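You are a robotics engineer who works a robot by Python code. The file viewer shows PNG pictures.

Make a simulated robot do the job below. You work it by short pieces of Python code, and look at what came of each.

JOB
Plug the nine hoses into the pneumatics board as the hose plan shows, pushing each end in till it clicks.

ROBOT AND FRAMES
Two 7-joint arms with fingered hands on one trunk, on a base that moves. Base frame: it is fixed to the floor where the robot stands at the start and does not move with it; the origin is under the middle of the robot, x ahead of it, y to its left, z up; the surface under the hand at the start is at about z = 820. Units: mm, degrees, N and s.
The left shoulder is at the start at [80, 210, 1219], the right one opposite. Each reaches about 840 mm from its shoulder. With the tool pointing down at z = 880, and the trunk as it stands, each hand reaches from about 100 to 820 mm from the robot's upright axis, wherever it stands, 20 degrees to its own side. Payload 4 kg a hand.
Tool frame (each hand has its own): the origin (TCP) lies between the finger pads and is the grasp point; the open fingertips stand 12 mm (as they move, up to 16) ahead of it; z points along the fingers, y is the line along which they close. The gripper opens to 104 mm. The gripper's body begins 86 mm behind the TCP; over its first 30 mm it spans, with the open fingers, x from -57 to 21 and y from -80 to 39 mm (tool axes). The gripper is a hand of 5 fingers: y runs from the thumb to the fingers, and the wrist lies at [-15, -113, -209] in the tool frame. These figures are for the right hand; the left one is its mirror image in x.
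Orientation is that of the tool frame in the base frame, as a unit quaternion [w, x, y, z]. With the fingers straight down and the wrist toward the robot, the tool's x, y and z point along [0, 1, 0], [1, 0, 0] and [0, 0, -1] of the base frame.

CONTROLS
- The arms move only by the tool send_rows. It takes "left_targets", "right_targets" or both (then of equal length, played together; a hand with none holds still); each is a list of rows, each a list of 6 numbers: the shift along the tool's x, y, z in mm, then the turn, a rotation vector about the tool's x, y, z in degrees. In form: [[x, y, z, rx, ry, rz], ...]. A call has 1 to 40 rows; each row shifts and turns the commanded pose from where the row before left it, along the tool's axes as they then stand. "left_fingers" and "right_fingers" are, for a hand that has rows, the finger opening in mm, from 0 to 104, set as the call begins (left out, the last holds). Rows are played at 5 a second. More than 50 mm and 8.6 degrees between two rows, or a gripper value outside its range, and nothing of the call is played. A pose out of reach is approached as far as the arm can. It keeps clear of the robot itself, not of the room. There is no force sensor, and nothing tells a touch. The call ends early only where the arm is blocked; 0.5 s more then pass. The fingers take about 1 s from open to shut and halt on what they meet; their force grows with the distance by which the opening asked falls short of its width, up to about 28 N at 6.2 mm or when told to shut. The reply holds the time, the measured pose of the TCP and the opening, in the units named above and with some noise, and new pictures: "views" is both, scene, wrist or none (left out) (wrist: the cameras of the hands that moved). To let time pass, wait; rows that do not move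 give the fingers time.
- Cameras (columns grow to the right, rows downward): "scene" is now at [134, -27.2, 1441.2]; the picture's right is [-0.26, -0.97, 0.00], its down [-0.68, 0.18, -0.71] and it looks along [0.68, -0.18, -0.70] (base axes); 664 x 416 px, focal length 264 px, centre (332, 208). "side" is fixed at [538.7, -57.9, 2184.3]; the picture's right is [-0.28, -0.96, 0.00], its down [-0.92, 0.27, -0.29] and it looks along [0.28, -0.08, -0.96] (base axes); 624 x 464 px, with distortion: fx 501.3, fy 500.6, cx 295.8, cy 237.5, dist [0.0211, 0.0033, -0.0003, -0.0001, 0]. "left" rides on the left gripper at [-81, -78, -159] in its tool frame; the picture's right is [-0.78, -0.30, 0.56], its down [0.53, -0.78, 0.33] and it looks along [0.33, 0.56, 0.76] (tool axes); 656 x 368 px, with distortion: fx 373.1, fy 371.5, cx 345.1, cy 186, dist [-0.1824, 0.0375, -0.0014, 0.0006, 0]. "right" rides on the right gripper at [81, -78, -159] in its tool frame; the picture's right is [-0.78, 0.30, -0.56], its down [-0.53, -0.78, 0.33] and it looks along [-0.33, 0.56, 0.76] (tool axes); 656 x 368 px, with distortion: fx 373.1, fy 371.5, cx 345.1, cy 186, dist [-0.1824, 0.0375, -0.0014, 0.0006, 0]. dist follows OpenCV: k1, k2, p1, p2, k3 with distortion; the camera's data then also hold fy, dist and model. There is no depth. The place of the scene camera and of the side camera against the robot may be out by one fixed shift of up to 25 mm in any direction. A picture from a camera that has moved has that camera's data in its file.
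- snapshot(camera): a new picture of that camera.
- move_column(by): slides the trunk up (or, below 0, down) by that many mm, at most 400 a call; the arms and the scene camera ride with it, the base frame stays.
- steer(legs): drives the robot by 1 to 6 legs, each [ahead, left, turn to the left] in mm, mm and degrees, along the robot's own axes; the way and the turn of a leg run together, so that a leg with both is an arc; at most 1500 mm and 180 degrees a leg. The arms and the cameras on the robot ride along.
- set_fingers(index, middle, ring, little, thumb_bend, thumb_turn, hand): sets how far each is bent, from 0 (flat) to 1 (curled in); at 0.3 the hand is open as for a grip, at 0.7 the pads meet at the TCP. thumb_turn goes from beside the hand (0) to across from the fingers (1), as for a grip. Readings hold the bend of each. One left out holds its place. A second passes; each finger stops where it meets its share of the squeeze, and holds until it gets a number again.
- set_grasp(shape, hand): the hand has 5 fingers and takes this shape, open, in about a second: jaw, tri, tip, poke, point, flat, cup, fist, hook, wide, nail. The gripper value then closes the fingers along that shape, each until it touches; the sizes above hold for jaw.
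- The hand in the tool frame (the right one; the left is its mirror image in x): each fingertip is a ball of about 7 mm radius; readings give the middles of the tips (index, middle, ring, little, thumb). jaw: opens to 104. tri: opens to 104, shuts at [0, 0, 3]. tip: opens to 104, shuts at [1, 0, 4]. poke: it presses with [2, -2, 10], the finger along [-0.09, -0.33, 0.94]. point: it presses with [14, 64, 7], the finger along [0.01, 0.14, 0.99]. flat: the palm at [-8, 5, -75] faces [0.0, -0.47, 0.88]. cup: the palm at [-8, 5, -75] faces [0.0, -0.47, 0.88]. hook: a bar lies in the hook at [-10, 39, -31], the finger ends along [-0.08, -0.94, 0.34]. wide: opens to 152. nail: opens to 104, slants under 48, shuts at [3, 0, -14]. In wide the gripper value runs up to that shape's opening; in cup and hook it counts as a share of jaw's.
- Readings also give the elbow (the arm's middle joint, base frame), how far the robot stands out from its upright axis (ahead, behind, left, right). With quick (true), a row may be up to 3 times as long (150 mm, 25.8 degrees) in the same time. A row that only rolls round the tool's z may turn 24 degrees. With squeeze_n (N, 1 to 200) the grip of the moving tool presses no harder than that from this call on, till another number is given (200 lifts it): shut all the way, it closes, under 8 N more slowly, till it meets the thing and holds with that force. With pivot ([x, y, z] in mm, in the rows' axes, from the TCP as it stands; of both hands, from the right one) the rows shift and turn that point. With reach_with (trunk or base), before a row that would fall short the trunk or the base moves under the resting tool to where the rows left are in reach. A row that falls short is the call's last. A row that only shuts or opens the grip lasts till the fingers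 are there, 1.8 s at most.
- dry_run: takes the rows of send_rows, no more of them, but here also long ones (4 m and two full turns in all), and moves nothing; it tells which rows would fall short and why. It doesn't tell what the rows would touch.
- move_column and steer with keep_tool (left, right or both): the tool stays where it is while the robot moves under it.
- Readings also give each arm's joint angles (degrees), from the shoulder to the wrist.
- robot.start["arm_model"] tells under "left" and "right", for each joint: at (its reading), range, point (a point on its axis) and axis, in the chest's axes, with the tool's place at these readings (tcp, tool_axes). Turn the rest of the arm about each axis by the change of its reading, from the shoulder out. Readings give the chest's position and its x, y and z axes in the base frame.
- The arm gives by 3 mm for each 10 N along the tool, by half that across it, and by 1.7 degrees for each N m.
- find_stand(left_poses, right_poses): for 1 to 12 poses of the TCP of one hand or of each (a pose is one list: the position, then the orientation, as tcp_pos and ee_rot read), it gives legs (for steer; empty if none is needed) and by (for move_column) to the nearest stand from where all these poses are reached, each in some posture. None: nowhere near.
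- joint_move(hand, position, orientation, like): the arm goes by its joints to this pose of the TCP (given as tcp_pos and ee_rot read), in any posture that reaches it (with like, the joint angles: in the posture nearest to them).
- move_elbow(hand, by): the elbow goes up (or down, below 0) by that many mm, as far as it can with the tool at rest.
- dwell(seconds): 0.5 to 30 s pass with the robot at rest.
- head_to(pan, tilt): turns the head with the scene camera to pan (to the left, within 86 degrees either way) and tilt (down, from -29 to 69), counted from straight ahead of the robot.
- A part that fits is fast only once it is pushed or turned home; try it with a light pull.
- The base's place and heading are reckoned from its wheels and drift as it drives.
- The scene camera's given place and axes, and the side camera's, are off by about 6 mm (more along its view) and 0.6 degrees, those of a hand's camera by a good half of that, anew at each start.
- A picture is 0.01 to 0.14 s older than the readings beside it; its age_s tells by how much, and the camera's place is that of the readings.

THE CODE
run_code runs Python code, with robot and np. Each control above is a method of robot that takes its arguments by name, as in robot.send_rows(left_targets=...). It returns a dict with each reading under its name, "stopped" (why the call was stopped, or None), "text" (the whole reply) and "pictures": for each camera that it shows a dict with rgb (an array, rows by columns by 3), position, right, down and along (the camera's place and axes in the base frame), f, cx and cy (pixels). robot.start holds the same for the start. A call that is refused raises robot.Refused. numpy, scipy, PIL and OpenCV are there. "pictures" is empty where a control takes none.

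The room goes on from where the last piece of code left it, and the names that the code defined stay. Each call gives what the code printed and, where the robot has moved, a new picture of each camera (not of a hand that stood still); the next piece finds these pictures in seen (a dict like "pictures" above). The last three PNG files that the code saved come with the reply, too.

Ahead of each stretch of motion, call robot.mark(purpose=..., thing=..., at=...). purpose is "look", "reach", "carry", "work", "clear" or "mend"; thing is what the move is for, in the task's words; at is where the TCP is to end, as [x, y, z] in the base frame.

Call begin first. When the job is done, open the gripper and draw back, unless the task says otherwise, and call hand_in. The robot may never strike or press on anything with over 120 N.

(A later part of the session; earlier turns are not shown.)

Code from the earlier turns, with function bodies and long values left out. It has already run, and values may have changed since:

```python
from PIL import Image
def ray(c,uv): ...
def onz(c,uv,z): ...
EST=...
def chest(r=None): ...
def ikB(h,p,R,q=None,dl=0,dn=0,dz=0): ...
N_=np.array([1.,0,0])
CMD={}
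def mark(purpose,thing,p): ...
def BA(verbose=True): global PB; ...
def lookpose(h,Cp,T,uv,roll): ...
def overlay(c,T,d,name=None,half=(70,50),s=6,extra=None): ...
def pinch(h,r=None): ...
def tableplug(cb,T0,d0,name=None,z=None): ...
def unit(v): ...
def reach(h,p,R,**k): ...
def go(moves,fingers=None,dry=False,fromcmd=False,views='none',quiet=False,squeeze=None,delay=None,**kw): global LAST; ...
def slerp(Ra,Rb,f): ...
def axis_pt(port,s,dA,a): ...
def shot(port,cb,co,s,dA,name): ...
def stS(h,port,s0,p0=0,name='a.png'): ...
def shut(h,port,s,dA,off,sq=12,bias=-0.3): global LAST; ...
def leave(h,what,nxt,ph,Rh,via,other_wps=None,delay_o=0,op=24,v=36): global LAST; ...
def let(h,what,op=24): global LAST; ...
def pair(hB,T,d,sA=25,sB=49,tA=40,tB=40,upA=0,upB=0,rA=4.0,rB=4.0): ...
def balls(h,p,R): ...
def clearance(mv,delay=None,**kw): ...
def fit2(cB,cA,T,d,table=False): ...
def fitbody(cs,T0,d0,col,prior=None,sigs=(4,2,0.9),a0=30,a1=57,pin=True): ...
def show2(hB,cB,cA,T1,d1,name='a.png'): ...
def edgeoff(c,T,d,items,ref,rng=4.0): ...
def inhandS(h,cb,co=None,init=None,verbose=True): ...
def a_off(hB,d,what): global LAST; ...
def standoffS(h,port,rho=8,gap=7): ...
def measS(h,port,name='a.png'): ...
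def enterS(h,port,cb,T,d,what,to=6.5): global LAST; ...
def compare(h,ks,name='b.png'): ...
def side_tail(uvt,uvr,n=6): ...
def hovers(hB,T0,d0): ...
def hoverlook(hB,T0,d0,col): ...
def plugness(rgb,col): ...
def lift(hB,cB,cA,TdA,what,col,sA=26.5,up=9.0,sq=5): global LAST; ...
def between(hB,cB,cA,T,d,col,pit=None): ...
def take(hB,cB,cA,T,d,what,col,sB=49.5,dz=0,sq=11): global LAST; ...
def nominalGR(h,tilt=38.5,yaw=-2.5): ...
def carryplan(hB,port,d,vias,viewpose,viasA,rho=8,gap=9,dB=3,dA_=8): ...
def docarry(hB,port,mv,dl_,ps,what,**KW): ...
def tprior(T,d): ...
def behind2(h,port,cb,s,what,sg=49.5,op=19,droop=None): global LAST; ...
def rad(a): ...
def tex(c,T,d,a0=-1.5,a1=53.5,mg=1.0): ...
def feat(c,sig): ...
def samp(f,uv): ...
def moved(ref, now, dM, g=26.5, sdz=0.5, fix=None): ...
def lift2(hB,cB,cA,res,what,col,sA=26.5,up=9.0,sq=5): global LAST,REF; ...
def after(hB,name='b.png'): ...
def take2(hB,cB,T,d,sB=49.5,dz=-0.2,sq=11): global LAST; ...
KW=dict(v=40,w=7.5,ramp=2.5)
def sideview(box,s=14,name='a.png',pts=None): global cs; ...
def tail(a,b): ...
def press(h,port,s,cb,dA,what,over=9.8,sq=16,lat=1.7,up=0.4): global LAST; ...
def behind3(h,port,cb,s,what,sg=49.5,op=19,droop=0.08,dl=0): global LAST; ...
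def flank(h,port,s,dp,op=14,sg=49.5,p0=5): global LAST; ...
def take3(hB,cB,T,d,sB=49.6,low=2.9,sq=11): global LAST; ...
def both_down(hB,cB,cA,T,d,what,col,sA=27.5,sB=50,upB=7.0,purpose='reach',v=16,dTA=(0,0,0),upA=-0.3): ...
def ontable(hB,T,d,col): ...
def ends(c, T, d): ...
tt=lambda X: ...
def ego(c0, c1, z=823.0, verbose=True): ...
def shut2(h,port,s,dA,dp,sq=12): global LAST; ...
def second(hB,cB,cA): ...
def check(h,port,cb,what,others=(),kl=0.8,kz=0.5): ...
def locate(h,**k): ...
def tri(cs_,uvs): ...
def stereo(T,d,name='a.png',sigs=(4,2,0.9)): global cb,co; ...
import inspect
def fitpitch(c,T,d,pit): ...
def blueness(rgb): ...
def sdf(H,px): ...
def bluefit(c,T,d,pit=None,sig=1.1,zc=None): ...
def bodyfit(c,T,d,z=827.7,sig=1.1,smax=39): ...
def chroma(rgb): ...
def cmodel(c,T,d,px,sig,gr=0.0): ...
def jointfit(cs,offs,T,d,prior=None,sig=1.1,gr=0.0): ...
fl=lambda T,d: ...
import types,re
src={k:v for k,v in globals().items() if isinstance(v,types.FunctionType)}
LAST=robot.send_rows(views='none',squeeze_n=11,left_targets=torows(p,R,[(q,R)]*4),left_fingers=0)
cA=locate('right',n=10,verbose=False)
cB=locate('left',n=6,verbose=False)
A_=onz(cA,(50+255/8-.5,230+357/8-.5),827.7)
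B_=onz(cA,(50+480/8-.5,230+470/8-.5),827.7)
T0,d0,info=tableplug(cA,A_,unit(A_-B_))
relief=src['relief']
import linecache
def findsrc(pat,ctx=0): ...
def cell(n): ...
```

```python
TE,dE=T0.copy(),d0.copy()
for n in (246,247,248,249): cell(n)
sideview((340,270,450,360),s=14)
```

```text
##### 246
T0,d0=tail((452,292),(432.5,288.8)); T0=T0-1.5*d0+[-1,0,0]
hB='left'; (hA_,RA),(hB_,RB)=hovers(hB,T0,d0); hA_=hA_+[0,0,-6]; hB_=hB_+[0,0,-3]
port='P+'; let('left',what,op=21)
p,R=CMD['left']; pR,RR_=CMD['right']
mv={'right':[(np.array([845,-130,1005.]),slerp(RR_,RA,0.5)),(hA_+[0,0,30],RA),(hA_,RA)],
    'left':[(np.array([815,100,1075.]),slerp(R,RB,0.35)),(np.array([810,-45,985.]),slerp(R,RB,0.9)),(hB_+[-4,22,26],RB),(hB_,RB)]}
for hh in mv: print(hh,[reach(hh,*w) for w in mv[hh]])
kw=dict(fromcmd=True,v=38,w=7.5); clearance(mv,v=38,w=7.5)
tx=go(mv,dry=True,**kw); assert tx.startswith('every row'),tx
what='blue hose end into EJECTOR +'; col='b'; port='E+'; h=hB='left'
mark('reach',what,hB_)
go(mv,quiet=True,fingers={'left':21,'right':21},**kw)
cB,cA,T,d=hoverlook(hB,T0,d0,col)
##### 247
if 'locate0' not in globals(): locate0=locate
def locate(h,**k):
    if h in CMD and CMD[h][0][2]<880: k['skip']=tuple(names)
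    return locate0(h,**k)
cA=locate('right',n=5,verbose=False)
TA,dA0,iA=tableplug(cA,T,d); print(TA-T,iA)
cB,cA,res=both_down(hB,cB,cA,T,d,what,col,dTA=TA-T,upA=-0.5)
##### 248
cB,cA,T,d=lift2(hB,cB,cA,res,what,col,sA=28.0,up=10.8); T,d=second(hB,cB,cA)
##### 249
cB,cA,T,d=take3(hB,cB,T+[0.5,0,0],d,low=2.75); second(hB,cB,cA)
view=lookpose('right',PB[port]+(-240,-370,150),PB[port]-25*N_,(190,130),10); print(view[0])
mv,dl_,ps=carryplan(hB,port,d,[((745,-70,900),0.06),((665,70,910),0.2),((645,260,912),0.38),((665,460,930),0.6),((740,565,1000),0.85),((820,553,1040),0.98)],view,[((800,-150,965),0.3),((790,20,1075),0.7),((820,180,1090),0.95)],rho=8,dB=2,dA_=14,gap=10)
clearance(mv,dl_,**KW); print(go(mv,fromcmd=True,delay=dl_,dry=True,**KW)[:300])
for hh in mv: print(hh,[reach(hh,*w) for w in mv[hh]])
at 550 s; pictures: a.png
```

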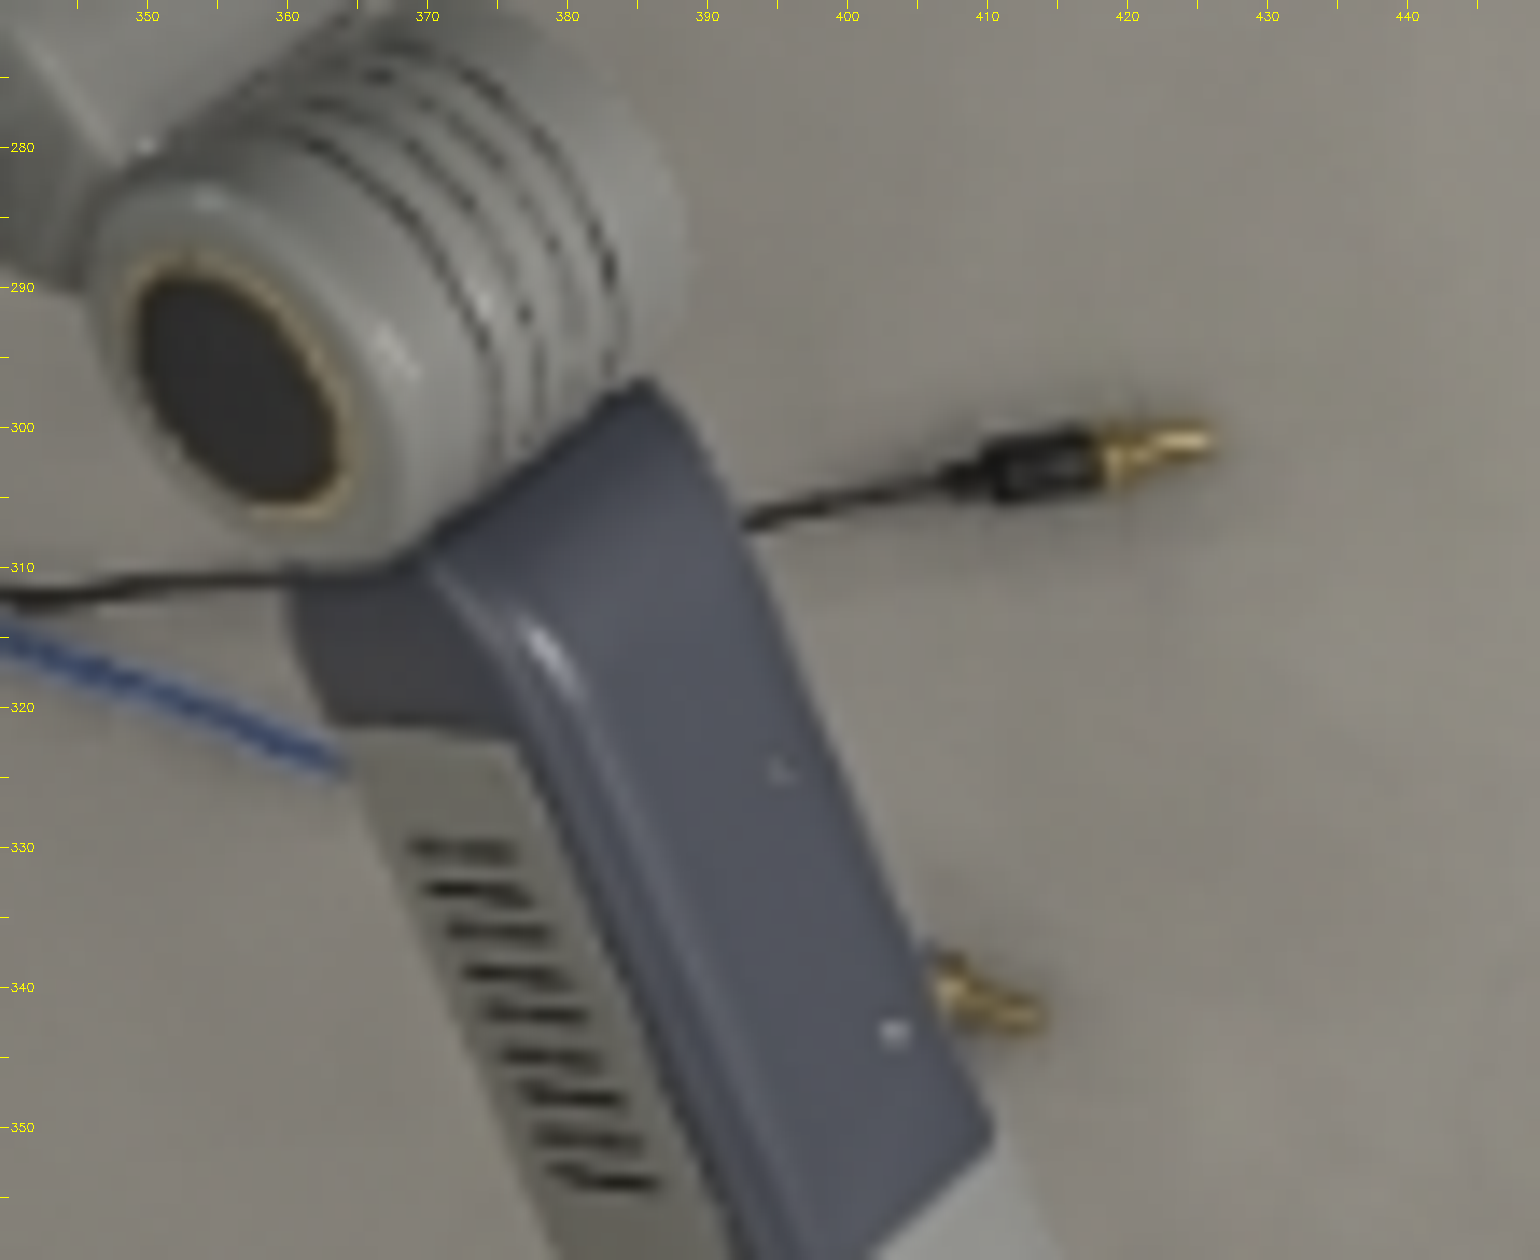

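```python
T0,d0=tail((426.4,300.8),(406.8,303.8)); T0=T0-1.5*d0+[-1,0,0]
hB='left'; (hA_,RA),(hB_,RB)=hovers(hB,T0,d0); hA_=hA_+[0,0,-6]; hB_=hB_+[0,0,-3]; print(hA_,hB_)
p,R=CMD['left']; pR,RR_=CMD['right']
mv={'right':[(np.array([810,90,1090.]),slerp(RR_,RA,0.15)),(np.array([805,-85,1010.]),slerp(RR_,RA,0.6)),(hA_+[2,-4,34],RA),(hA_,RA)],
    'left':[(np.array([825,505,1075.]),slerp(R,RB,0.12)),(np.array([765,300,1075.]),slerp(R,RB,0.5)),(np.array([745,70,1020.]),slerp(R,RB,0.85)),(np.array([760,-45,945.]),RB),(hB_+[-5,8,26],RB),(hB_,RB)]}
for hh in mv: print(hh,[reach(hh,*w) for w in mv[hh]])
kw=dict(fromcmd=True,v=44,w=7.5); clearance(mv,v=44,w=7.5)
tx=go(mv,dry=True,**kw); print(tx[:200])
```

```text
[ 802.28 -135.74  827.7 ] -73.0 54.6
[ 792.92 -126.43  870.04] [774.9  -81.09 871.79]
right [48, 40, 35, 38]
left [26, 12, 16, 31, 39, 44]
rows 20 hand gap [176, 191, 221, 259, 279, 284, 288, 294, 298, 298, 291, 280, 268, 243, 205, 168, 126, 87, 54, 31, 24] 
  board gap [44, 47, 53, 62, 71, 78, 80, 81, 81, 82, 83, 87, 90, 91, 91, 91, 91, 91, 91, 91, 91]
every row is in reach
left fingertips at the last pose, as now bent (base frame): [[678.0, -409.0, 869.0], [683.0, -359.0, 910.0], [682.0, -342.0, 904.0], [683.0, -330.0, 900.0], [671.0, -403.0, 867.0
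at 552 s; pictures: scene, side
```

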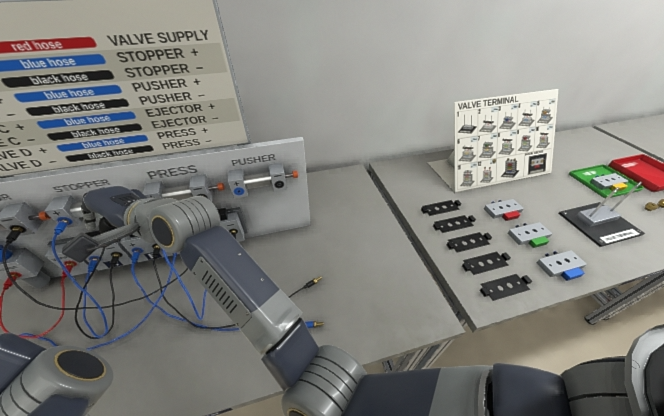

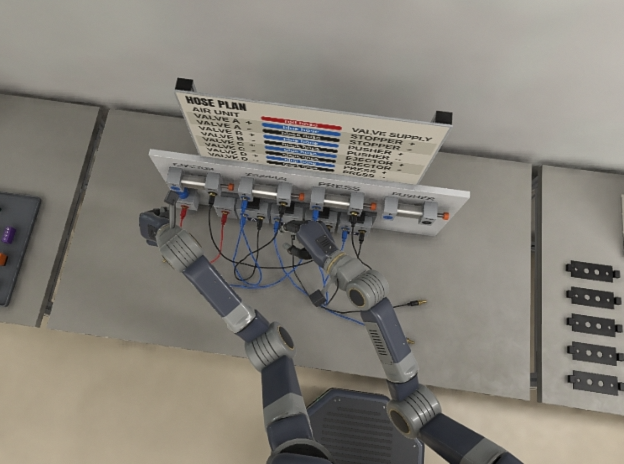

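```python
what='black hose end into PUSHER -'; col='k'; port='U-'; h=hB='left'
mark('reach',what,hB_)
go(mv,quiet=True,fingers={'left':21,'right':21},**kw)
cB,cA,T,d=hoverlook(hB,T0,d0,col)
TA,dA0,iA=tableplug(cA,T,d); print(TA-T,iA,np.degrees(np.arctan2(dA0[1],dA0[0])))
```

```text
[ 801.44 -132.95  827.7 ] -72.5 {'rms': 0.053, 'nuis': array([-0.19,  0.18])} [] []
[-0.34 -0.76 -0.01] {'rms': 0.11, 'nuis': array([-1.77,  0.16])} -78.17089842075882
at 557 s; pictures: scene, right, left, side, a.png
```

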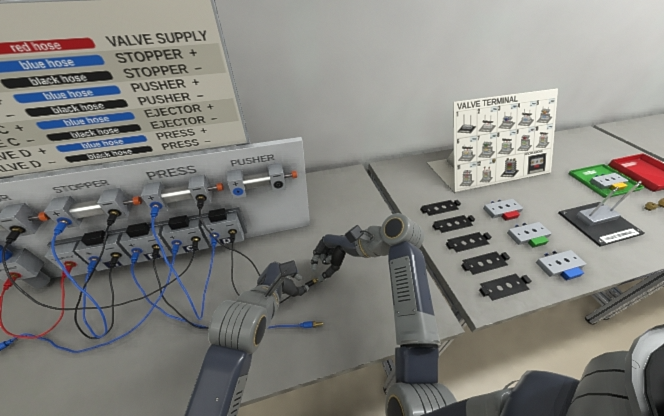

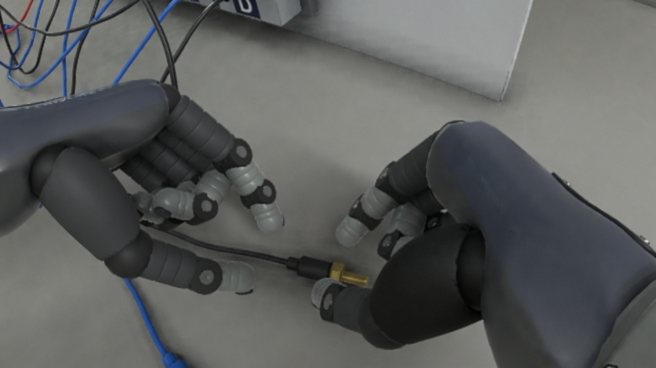

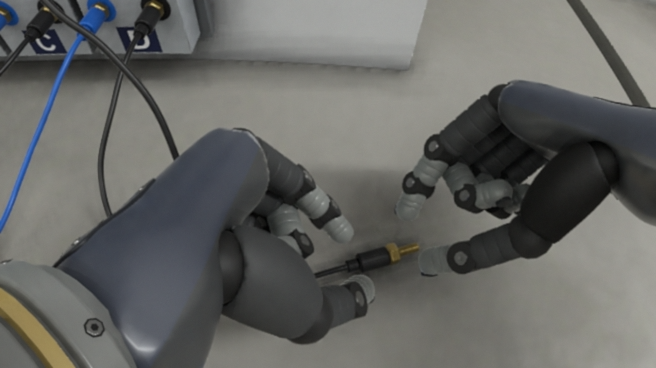

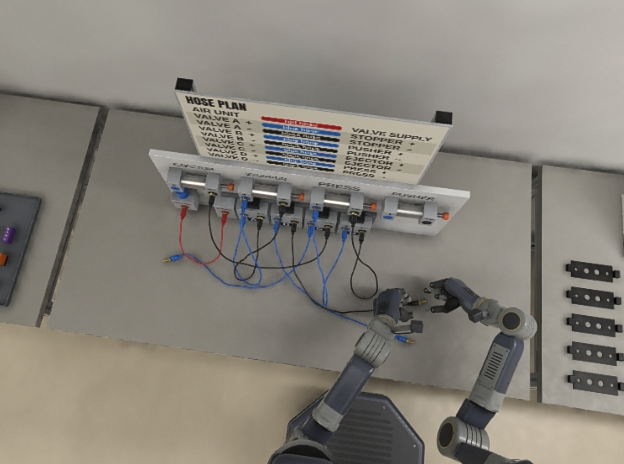

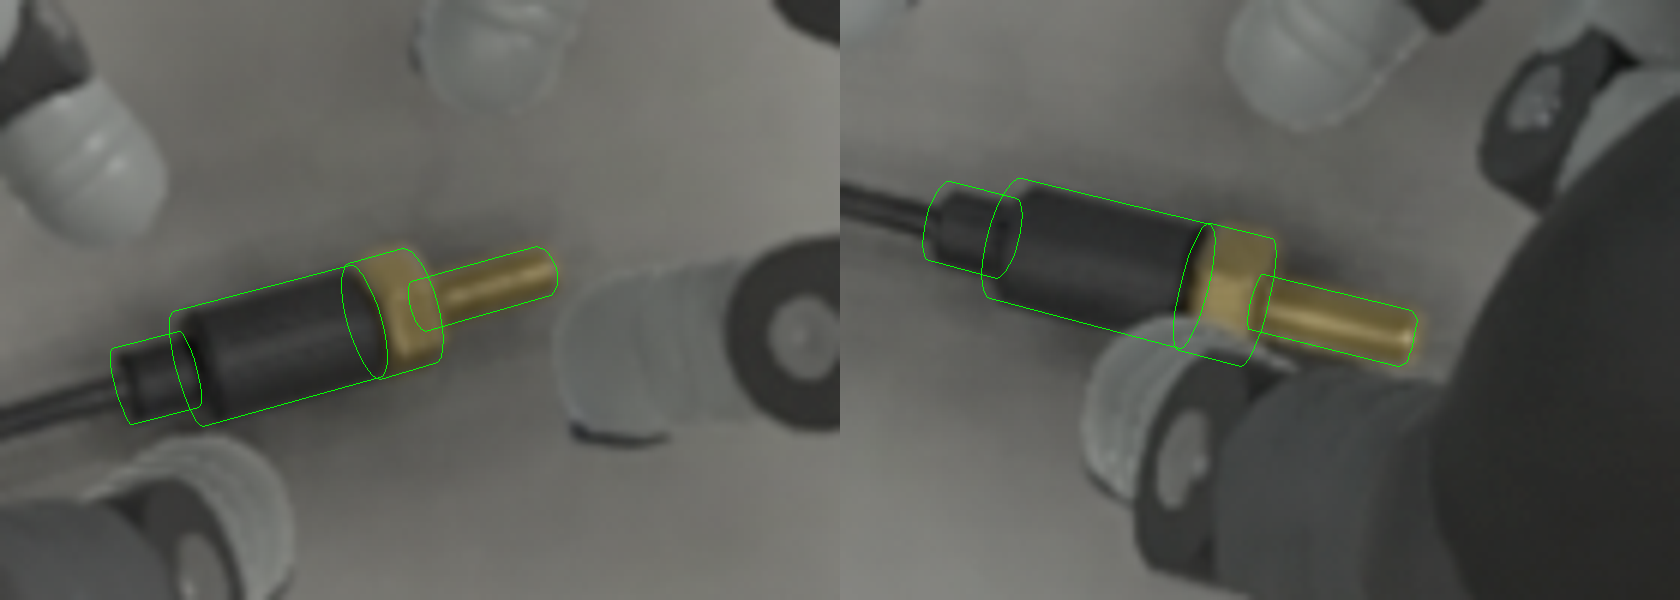

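```python
cB,cA,res=both_down(hB,cB,cA,T,d,what,col,dTA=np.array([-0.4,-0.3,0]),upA=-0.5)
```

```text
B [ 800.   -133.13  827.7 ] -72.3 {'rms': 0.072, 'nuis': array([-0.23,  0.31])} s 50.1 off [1.37 0.43 4.67] lag [-0.39 -0.28 -1.78] []
A [ 802.39 -134.22  827.7 ] -72.3 {'rms': 0.105, 'nuis': array([-0.2 ,  0.15])} s 29.0 off [-0.77 -0.25  3.02] lag [ 0.19 -0.08  2.44] []
at 559 s; pictures: scene, right, left, side, a.png
```

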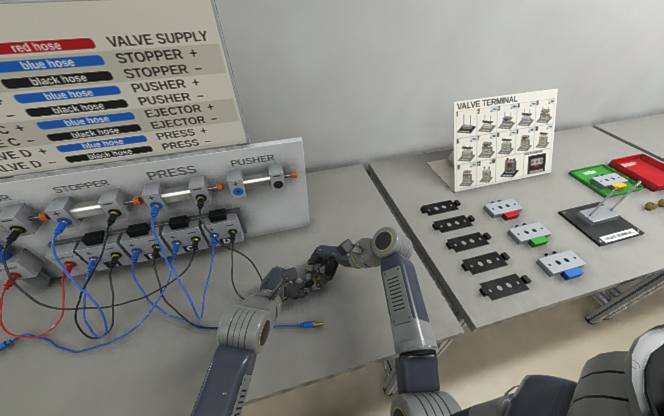

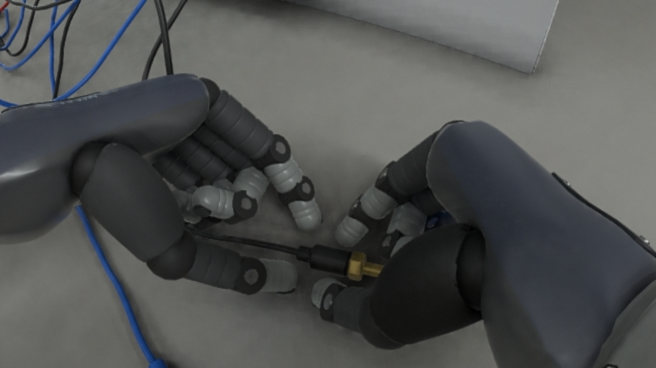

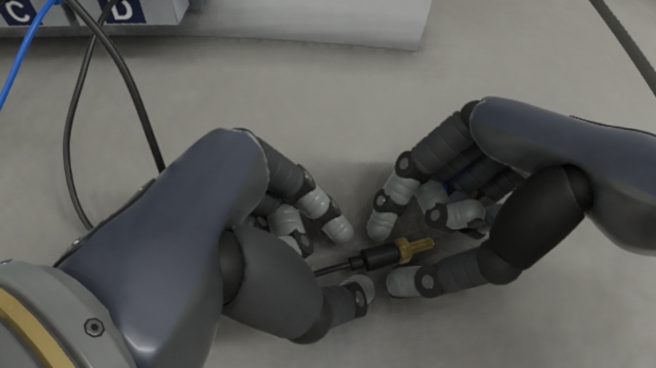

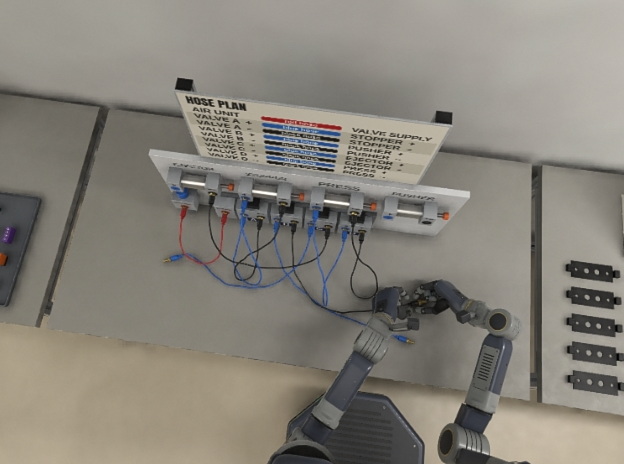

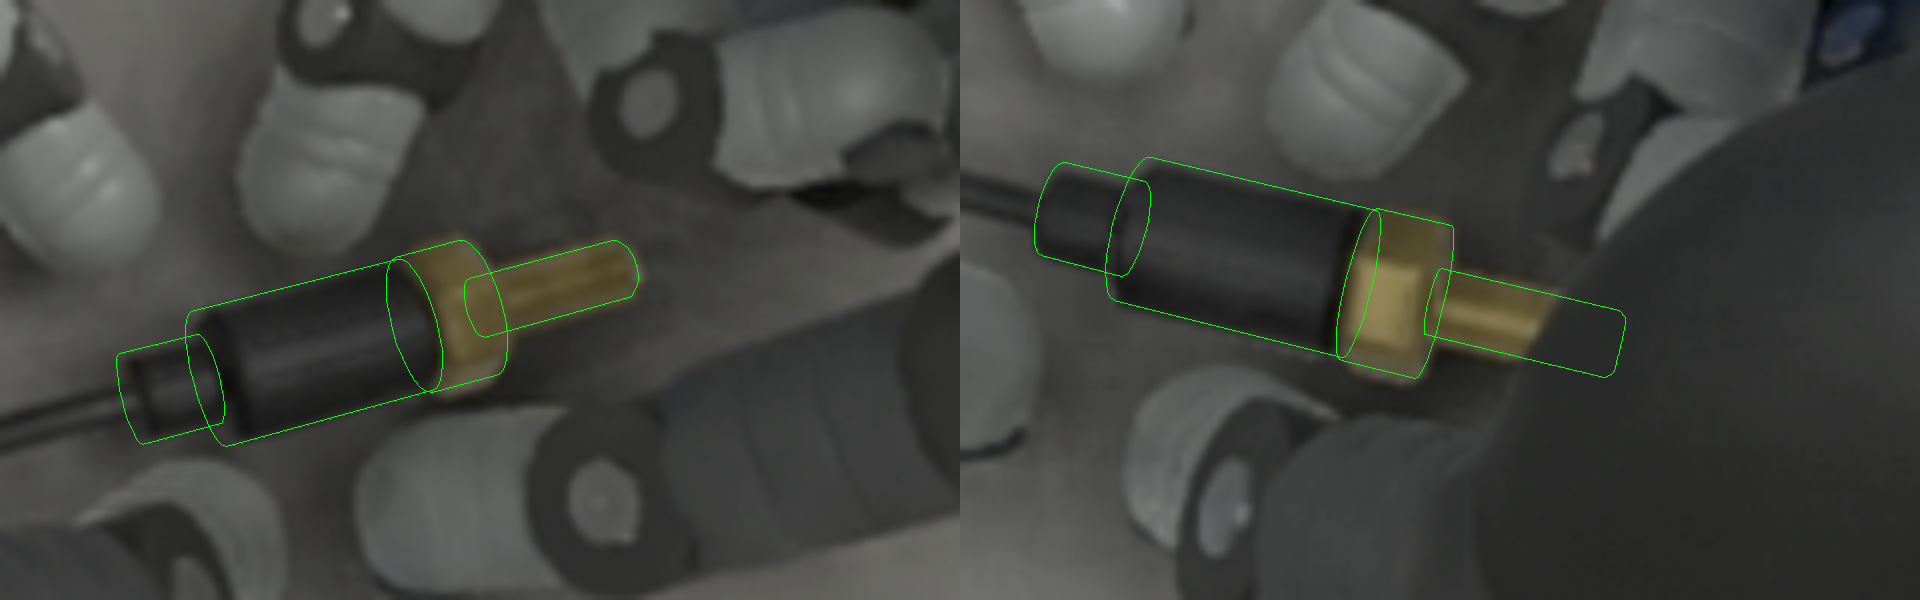

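```python
cB,cA,T,d=lift2(hB,cB,cA,res,what,col,sA=28.2,up=9.0); T,d=second(hB,cB,cA)
```

```text
A gap 23.8 t 561.1
pinch travel [-0.6   0.8  10.29] plug motion [ 1.    0.11 10.45  2.    2.7   0.86  0.94] cost 3368
B to go [-2.58 -1.98  3.78] B gap 35.5 lagB [ 1.24  0.54 -0.87]
B only [ 1.73  0.14 10.29  0.99  2.1   0.88] 1474 [-1.47 -1.81  3.87]
at 561 s; pictures: scene, right, side, b.png
```

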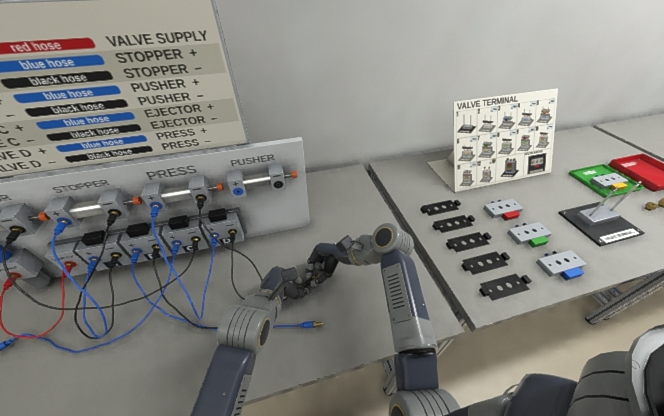

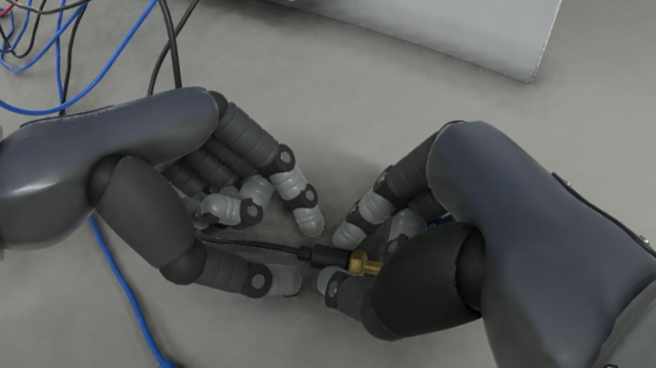

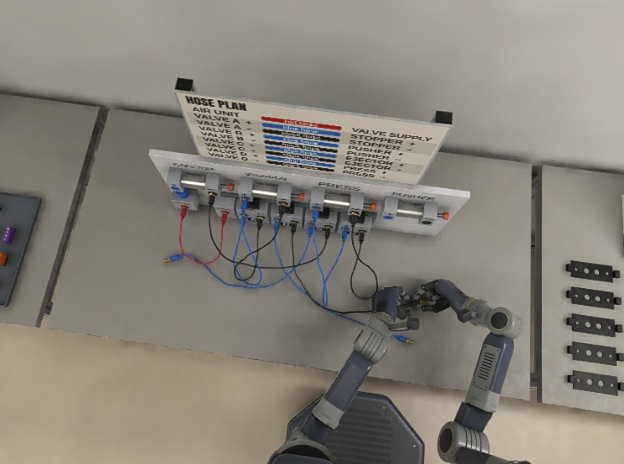

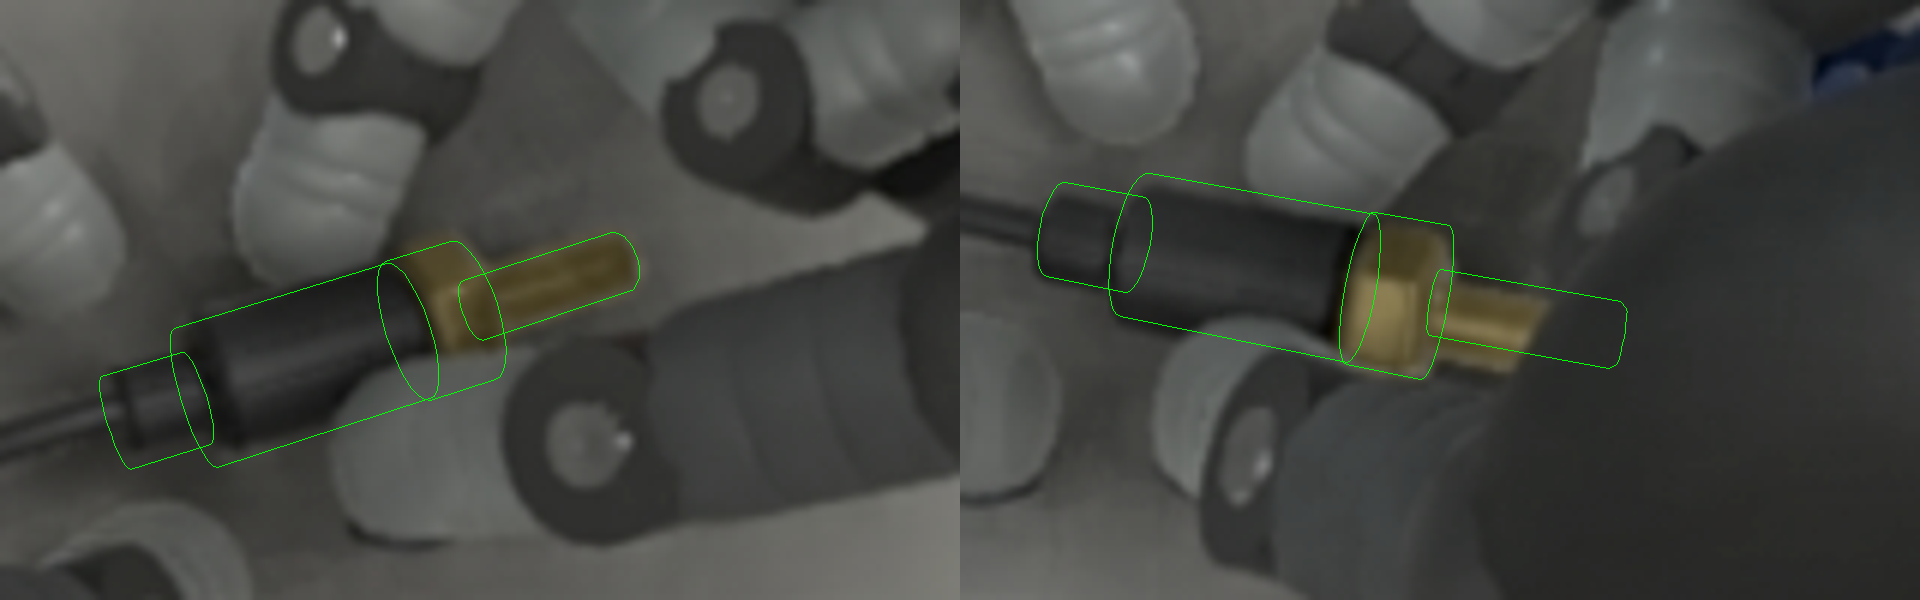

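```python
cB,cA,T,d=take3(hB,cB,T,d,low=2.3); second(hB,cB,cA); print(pinch('left'),pinch('right'))
view=lookpose('right',PB[port]+np.array([-220,-320,125.]),PB[port]-25*N_,(190,130),10); print(view[0])
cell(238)
```

```text
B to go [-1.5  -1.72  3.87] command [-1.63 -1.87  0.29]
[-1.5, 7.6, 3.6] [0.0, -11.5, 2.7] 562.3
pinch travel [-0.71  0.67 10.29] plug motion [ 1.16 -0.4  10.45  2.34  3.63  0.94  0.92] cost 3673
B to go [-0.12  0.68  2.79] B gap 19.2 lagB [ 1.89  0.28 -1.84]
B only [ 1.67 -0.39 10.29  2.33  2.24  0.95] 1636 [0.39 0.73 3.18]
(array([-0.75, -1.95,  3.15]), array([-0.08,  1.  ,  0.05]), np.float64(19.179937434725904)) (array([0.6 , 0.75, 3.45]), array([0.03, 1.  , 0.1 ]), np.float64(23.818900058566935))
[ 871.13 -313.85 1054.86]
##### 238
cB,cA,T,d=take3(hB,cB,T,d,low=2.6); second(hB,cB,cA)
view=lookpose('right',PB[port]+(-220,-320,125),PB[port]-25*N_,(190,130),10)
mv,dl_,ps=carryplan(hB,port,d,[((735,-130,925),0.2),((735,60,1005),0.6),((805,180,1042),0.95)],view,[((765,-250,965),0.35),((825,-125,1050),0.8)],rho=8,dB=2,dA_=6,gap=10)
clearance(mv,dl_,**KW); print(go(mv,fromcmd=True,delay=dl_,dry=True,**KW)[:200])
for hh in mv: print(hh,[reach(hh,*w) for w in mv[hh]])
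at 562 s; pictures: scene, left, side, a.png
```

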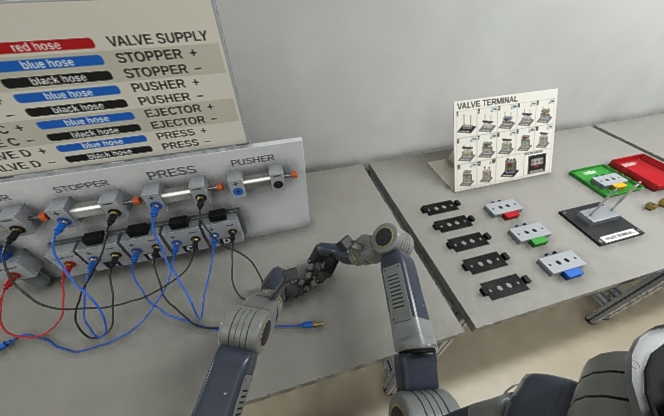

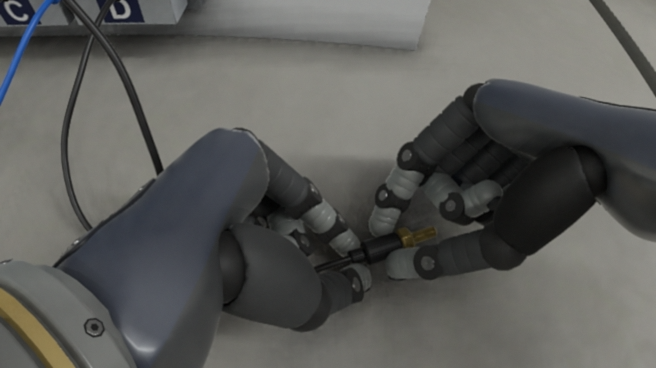

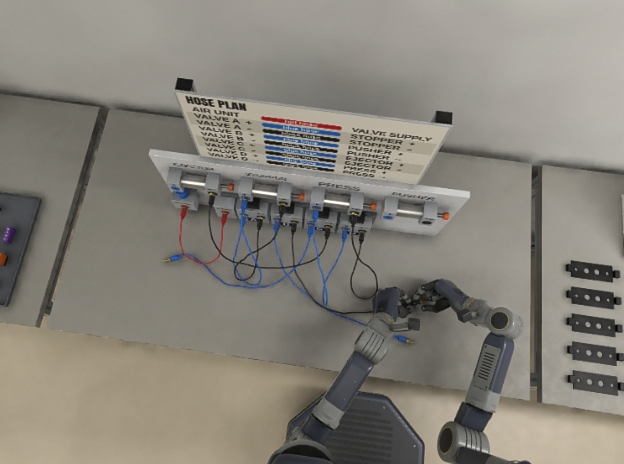

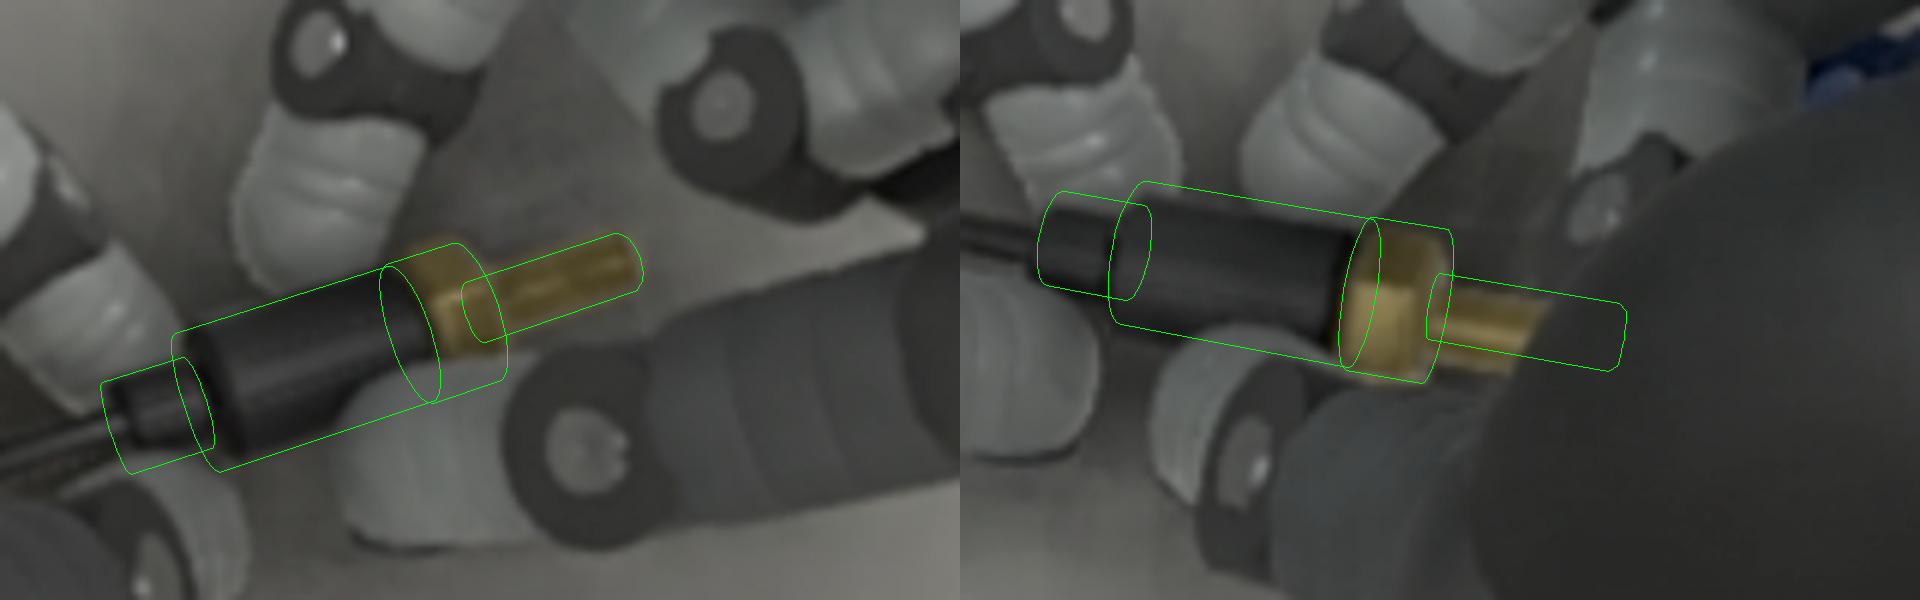

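```python
mv,dl_,ps=carryplan(hB,port,d,[((782,-82,925),0.3),((800,-76,1000),0.72),((835,-73,1036),0.97)],view,[((805,-200,930),0.25),((845,-285,1020),0.75)],rho=8,dB=2,dA_=4,gap=10)
mv['right'][0]=(mv['right'][0][0]+10*unit(d*[1,1,0]),mv['right'][0][1])
clearance(mv,dl_,**KW); tx=go(mv,fromcmd=True,delay=dl_,dry=True,**KW); print(tx[:200])
for hh in mv: print(hh,[reach(hh,*w) for w in mv[hh]])
```

```text
rows 17 hand gap [3, 3, 3, 7, 15, 25, 32, 47, 70, 94, 118, 143, 161, 164, 160, 158, 156, 157] 
  board gap [89, 89, 89, 89, 89, 87, 85, 84, 82, 77, 68, 58, 47, 36, 27, 23, 23, 23]
every row is in reach
left fingertips at the last pose, as now bent (base frame): [[790.0, -437.0, 1033.0], [751.0, -427.0, 1069.0], [732.0, -424.0, 1066.0], [720.0, -420.0, 1064.0], [781.0, -454.0, 1
left [46, 37, 23, 26, 26, 26, 26]
right [38, 33, 36, 37]
at 562 s; pictures: scene, side
```

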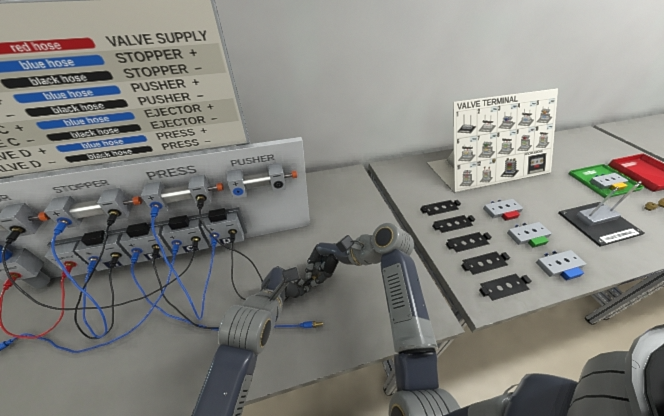

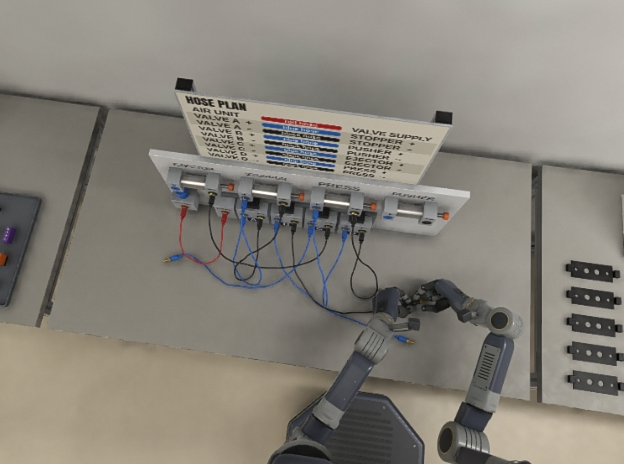

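```python
cb,T,d=docarry(hB,port,mv,dl_,ps,what,**KW)
```

```text
Traceback (most recent call last):
  File "code288", line 1, in <module>
    cb,T,d=docarry(hB,port,mv,dl_,ps,what,**KW)
           ~~~~~~~^^^^^^^^^^^^^^^^^^^^^^^^^^^^^
  File "code158", line 3, in docarry
    cb=locate(hB,n=5,verbose=False); T,d=inhandS(hB,cb); return measS(hB,port)
                                         ~~~~~~~^^^^^^^
  File "code144", line 11, in inhandS
    if pinch(h)[2]<15: raise RuntimeError('pinch gap %.1f: plug lost?'%pinch(h)[2])
                       ^^^^^^^^^^^^^^^^^^^^^^^^^^^^^^^^^^^^^^^^^^^^^^^^^^^^^^^^^^^^
RuntimeError: pinch gap 8.8: plug lost?
at 567 s; pictures: scene, right, left, side
```

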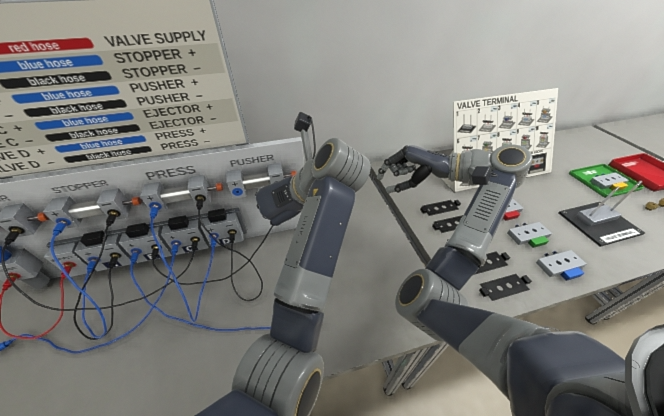

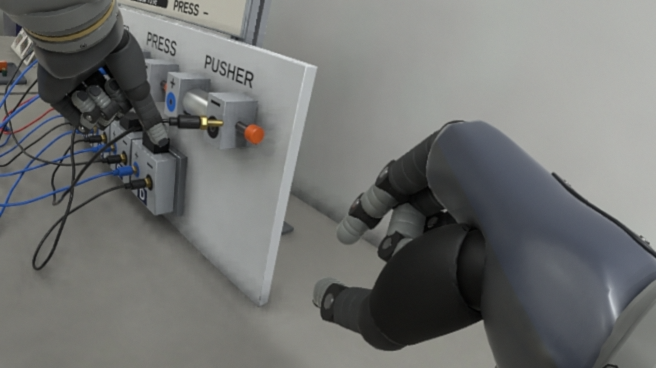

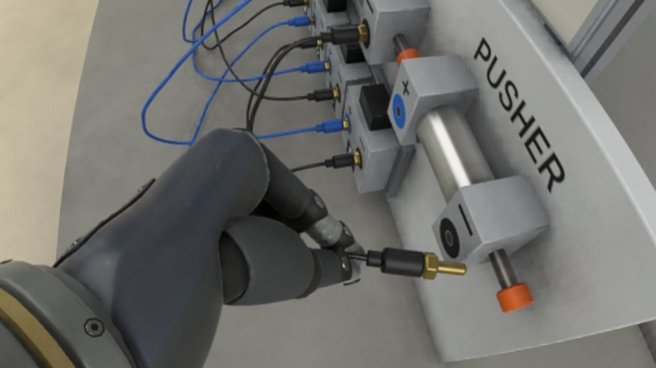

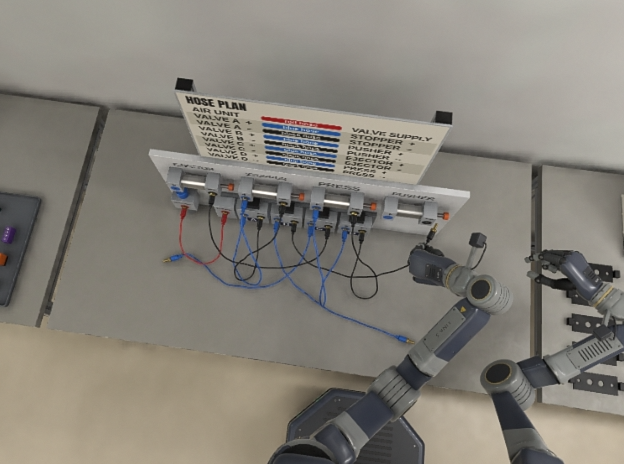

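```python
cb=locate('left',n=8,verbose=False); co=locate('right',n=10,verbose=False)
def tri2(c1,u1,c2,u2):
    A=np.zeros((3,3)); b_=np.zeros(3)
    for c,u in ((c1,u1),(c2,u2)):
        r_=unit(np.ravel(ray(c,u))); P_=np.eye(3)-np.outer(r_,r_); A+=P_; b_+=P_@c['position']
    return np.linalg.solve(A,b_)
Ta_=tri2(cb,(466,270),co,(222,123)); Tb_=tri2(cb,(368,258),co,(170,122)); print(Ta_-PB[port],Tb_-PB[port],np.linalg.norm(Ta_-Tb_))
T,d=stereo(Ta_,unit(Ta_-Tb_))
print(pinch('left'),np.array(LAST['left_fingertips']), CMD['left'][0]-PB[port])
g_=lambda c,box,s:np.array(Image.fromarray((255*(c['rgb']/255.)**0.7).astype(np.uint8)).crop(box).resize(((box[2]-box[0])*s,(box[3]-box[1])*s),Image.BICUBIC))
Image.fromarray(np.hstack([g_(cb,(260,190,420,310),6),g_(co,(70,60,230,180),6)])).save('b.png')
```

```text
[ -3.73 -22.18  11.82] [-50.7   -3.29   9.02] 50.704862326861274
tip [ -4.06 -21.97  11.96] yaw -21.7 pitch 2.4 2 {'rms': 0.086, 'nuis': array([-0.27, -0.01, -0.64,  0.41])} in hand (array([-47.28, -28.17,  27.98]), array([-0.71, -0.41,  0.58])) relief end [-11.1   -7.06  -1.48] t 567.3
(array([ 0.6 , -1.8 ,  3.95]), array([-0.77,  0.64, -0.03]), np.float64(8.814193099768124)) [[ -2.8   1.    3.8]
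 [  8.1  -2.2 -59.1]
 [ 24.9  -3.9 -66.3]
 [ 37.1  -4.2 -71.3]
 [  4.   -4.6   4.1]] [-61.4    1.02   2.31]
at 567 s; pictures: a.png, b.png
```

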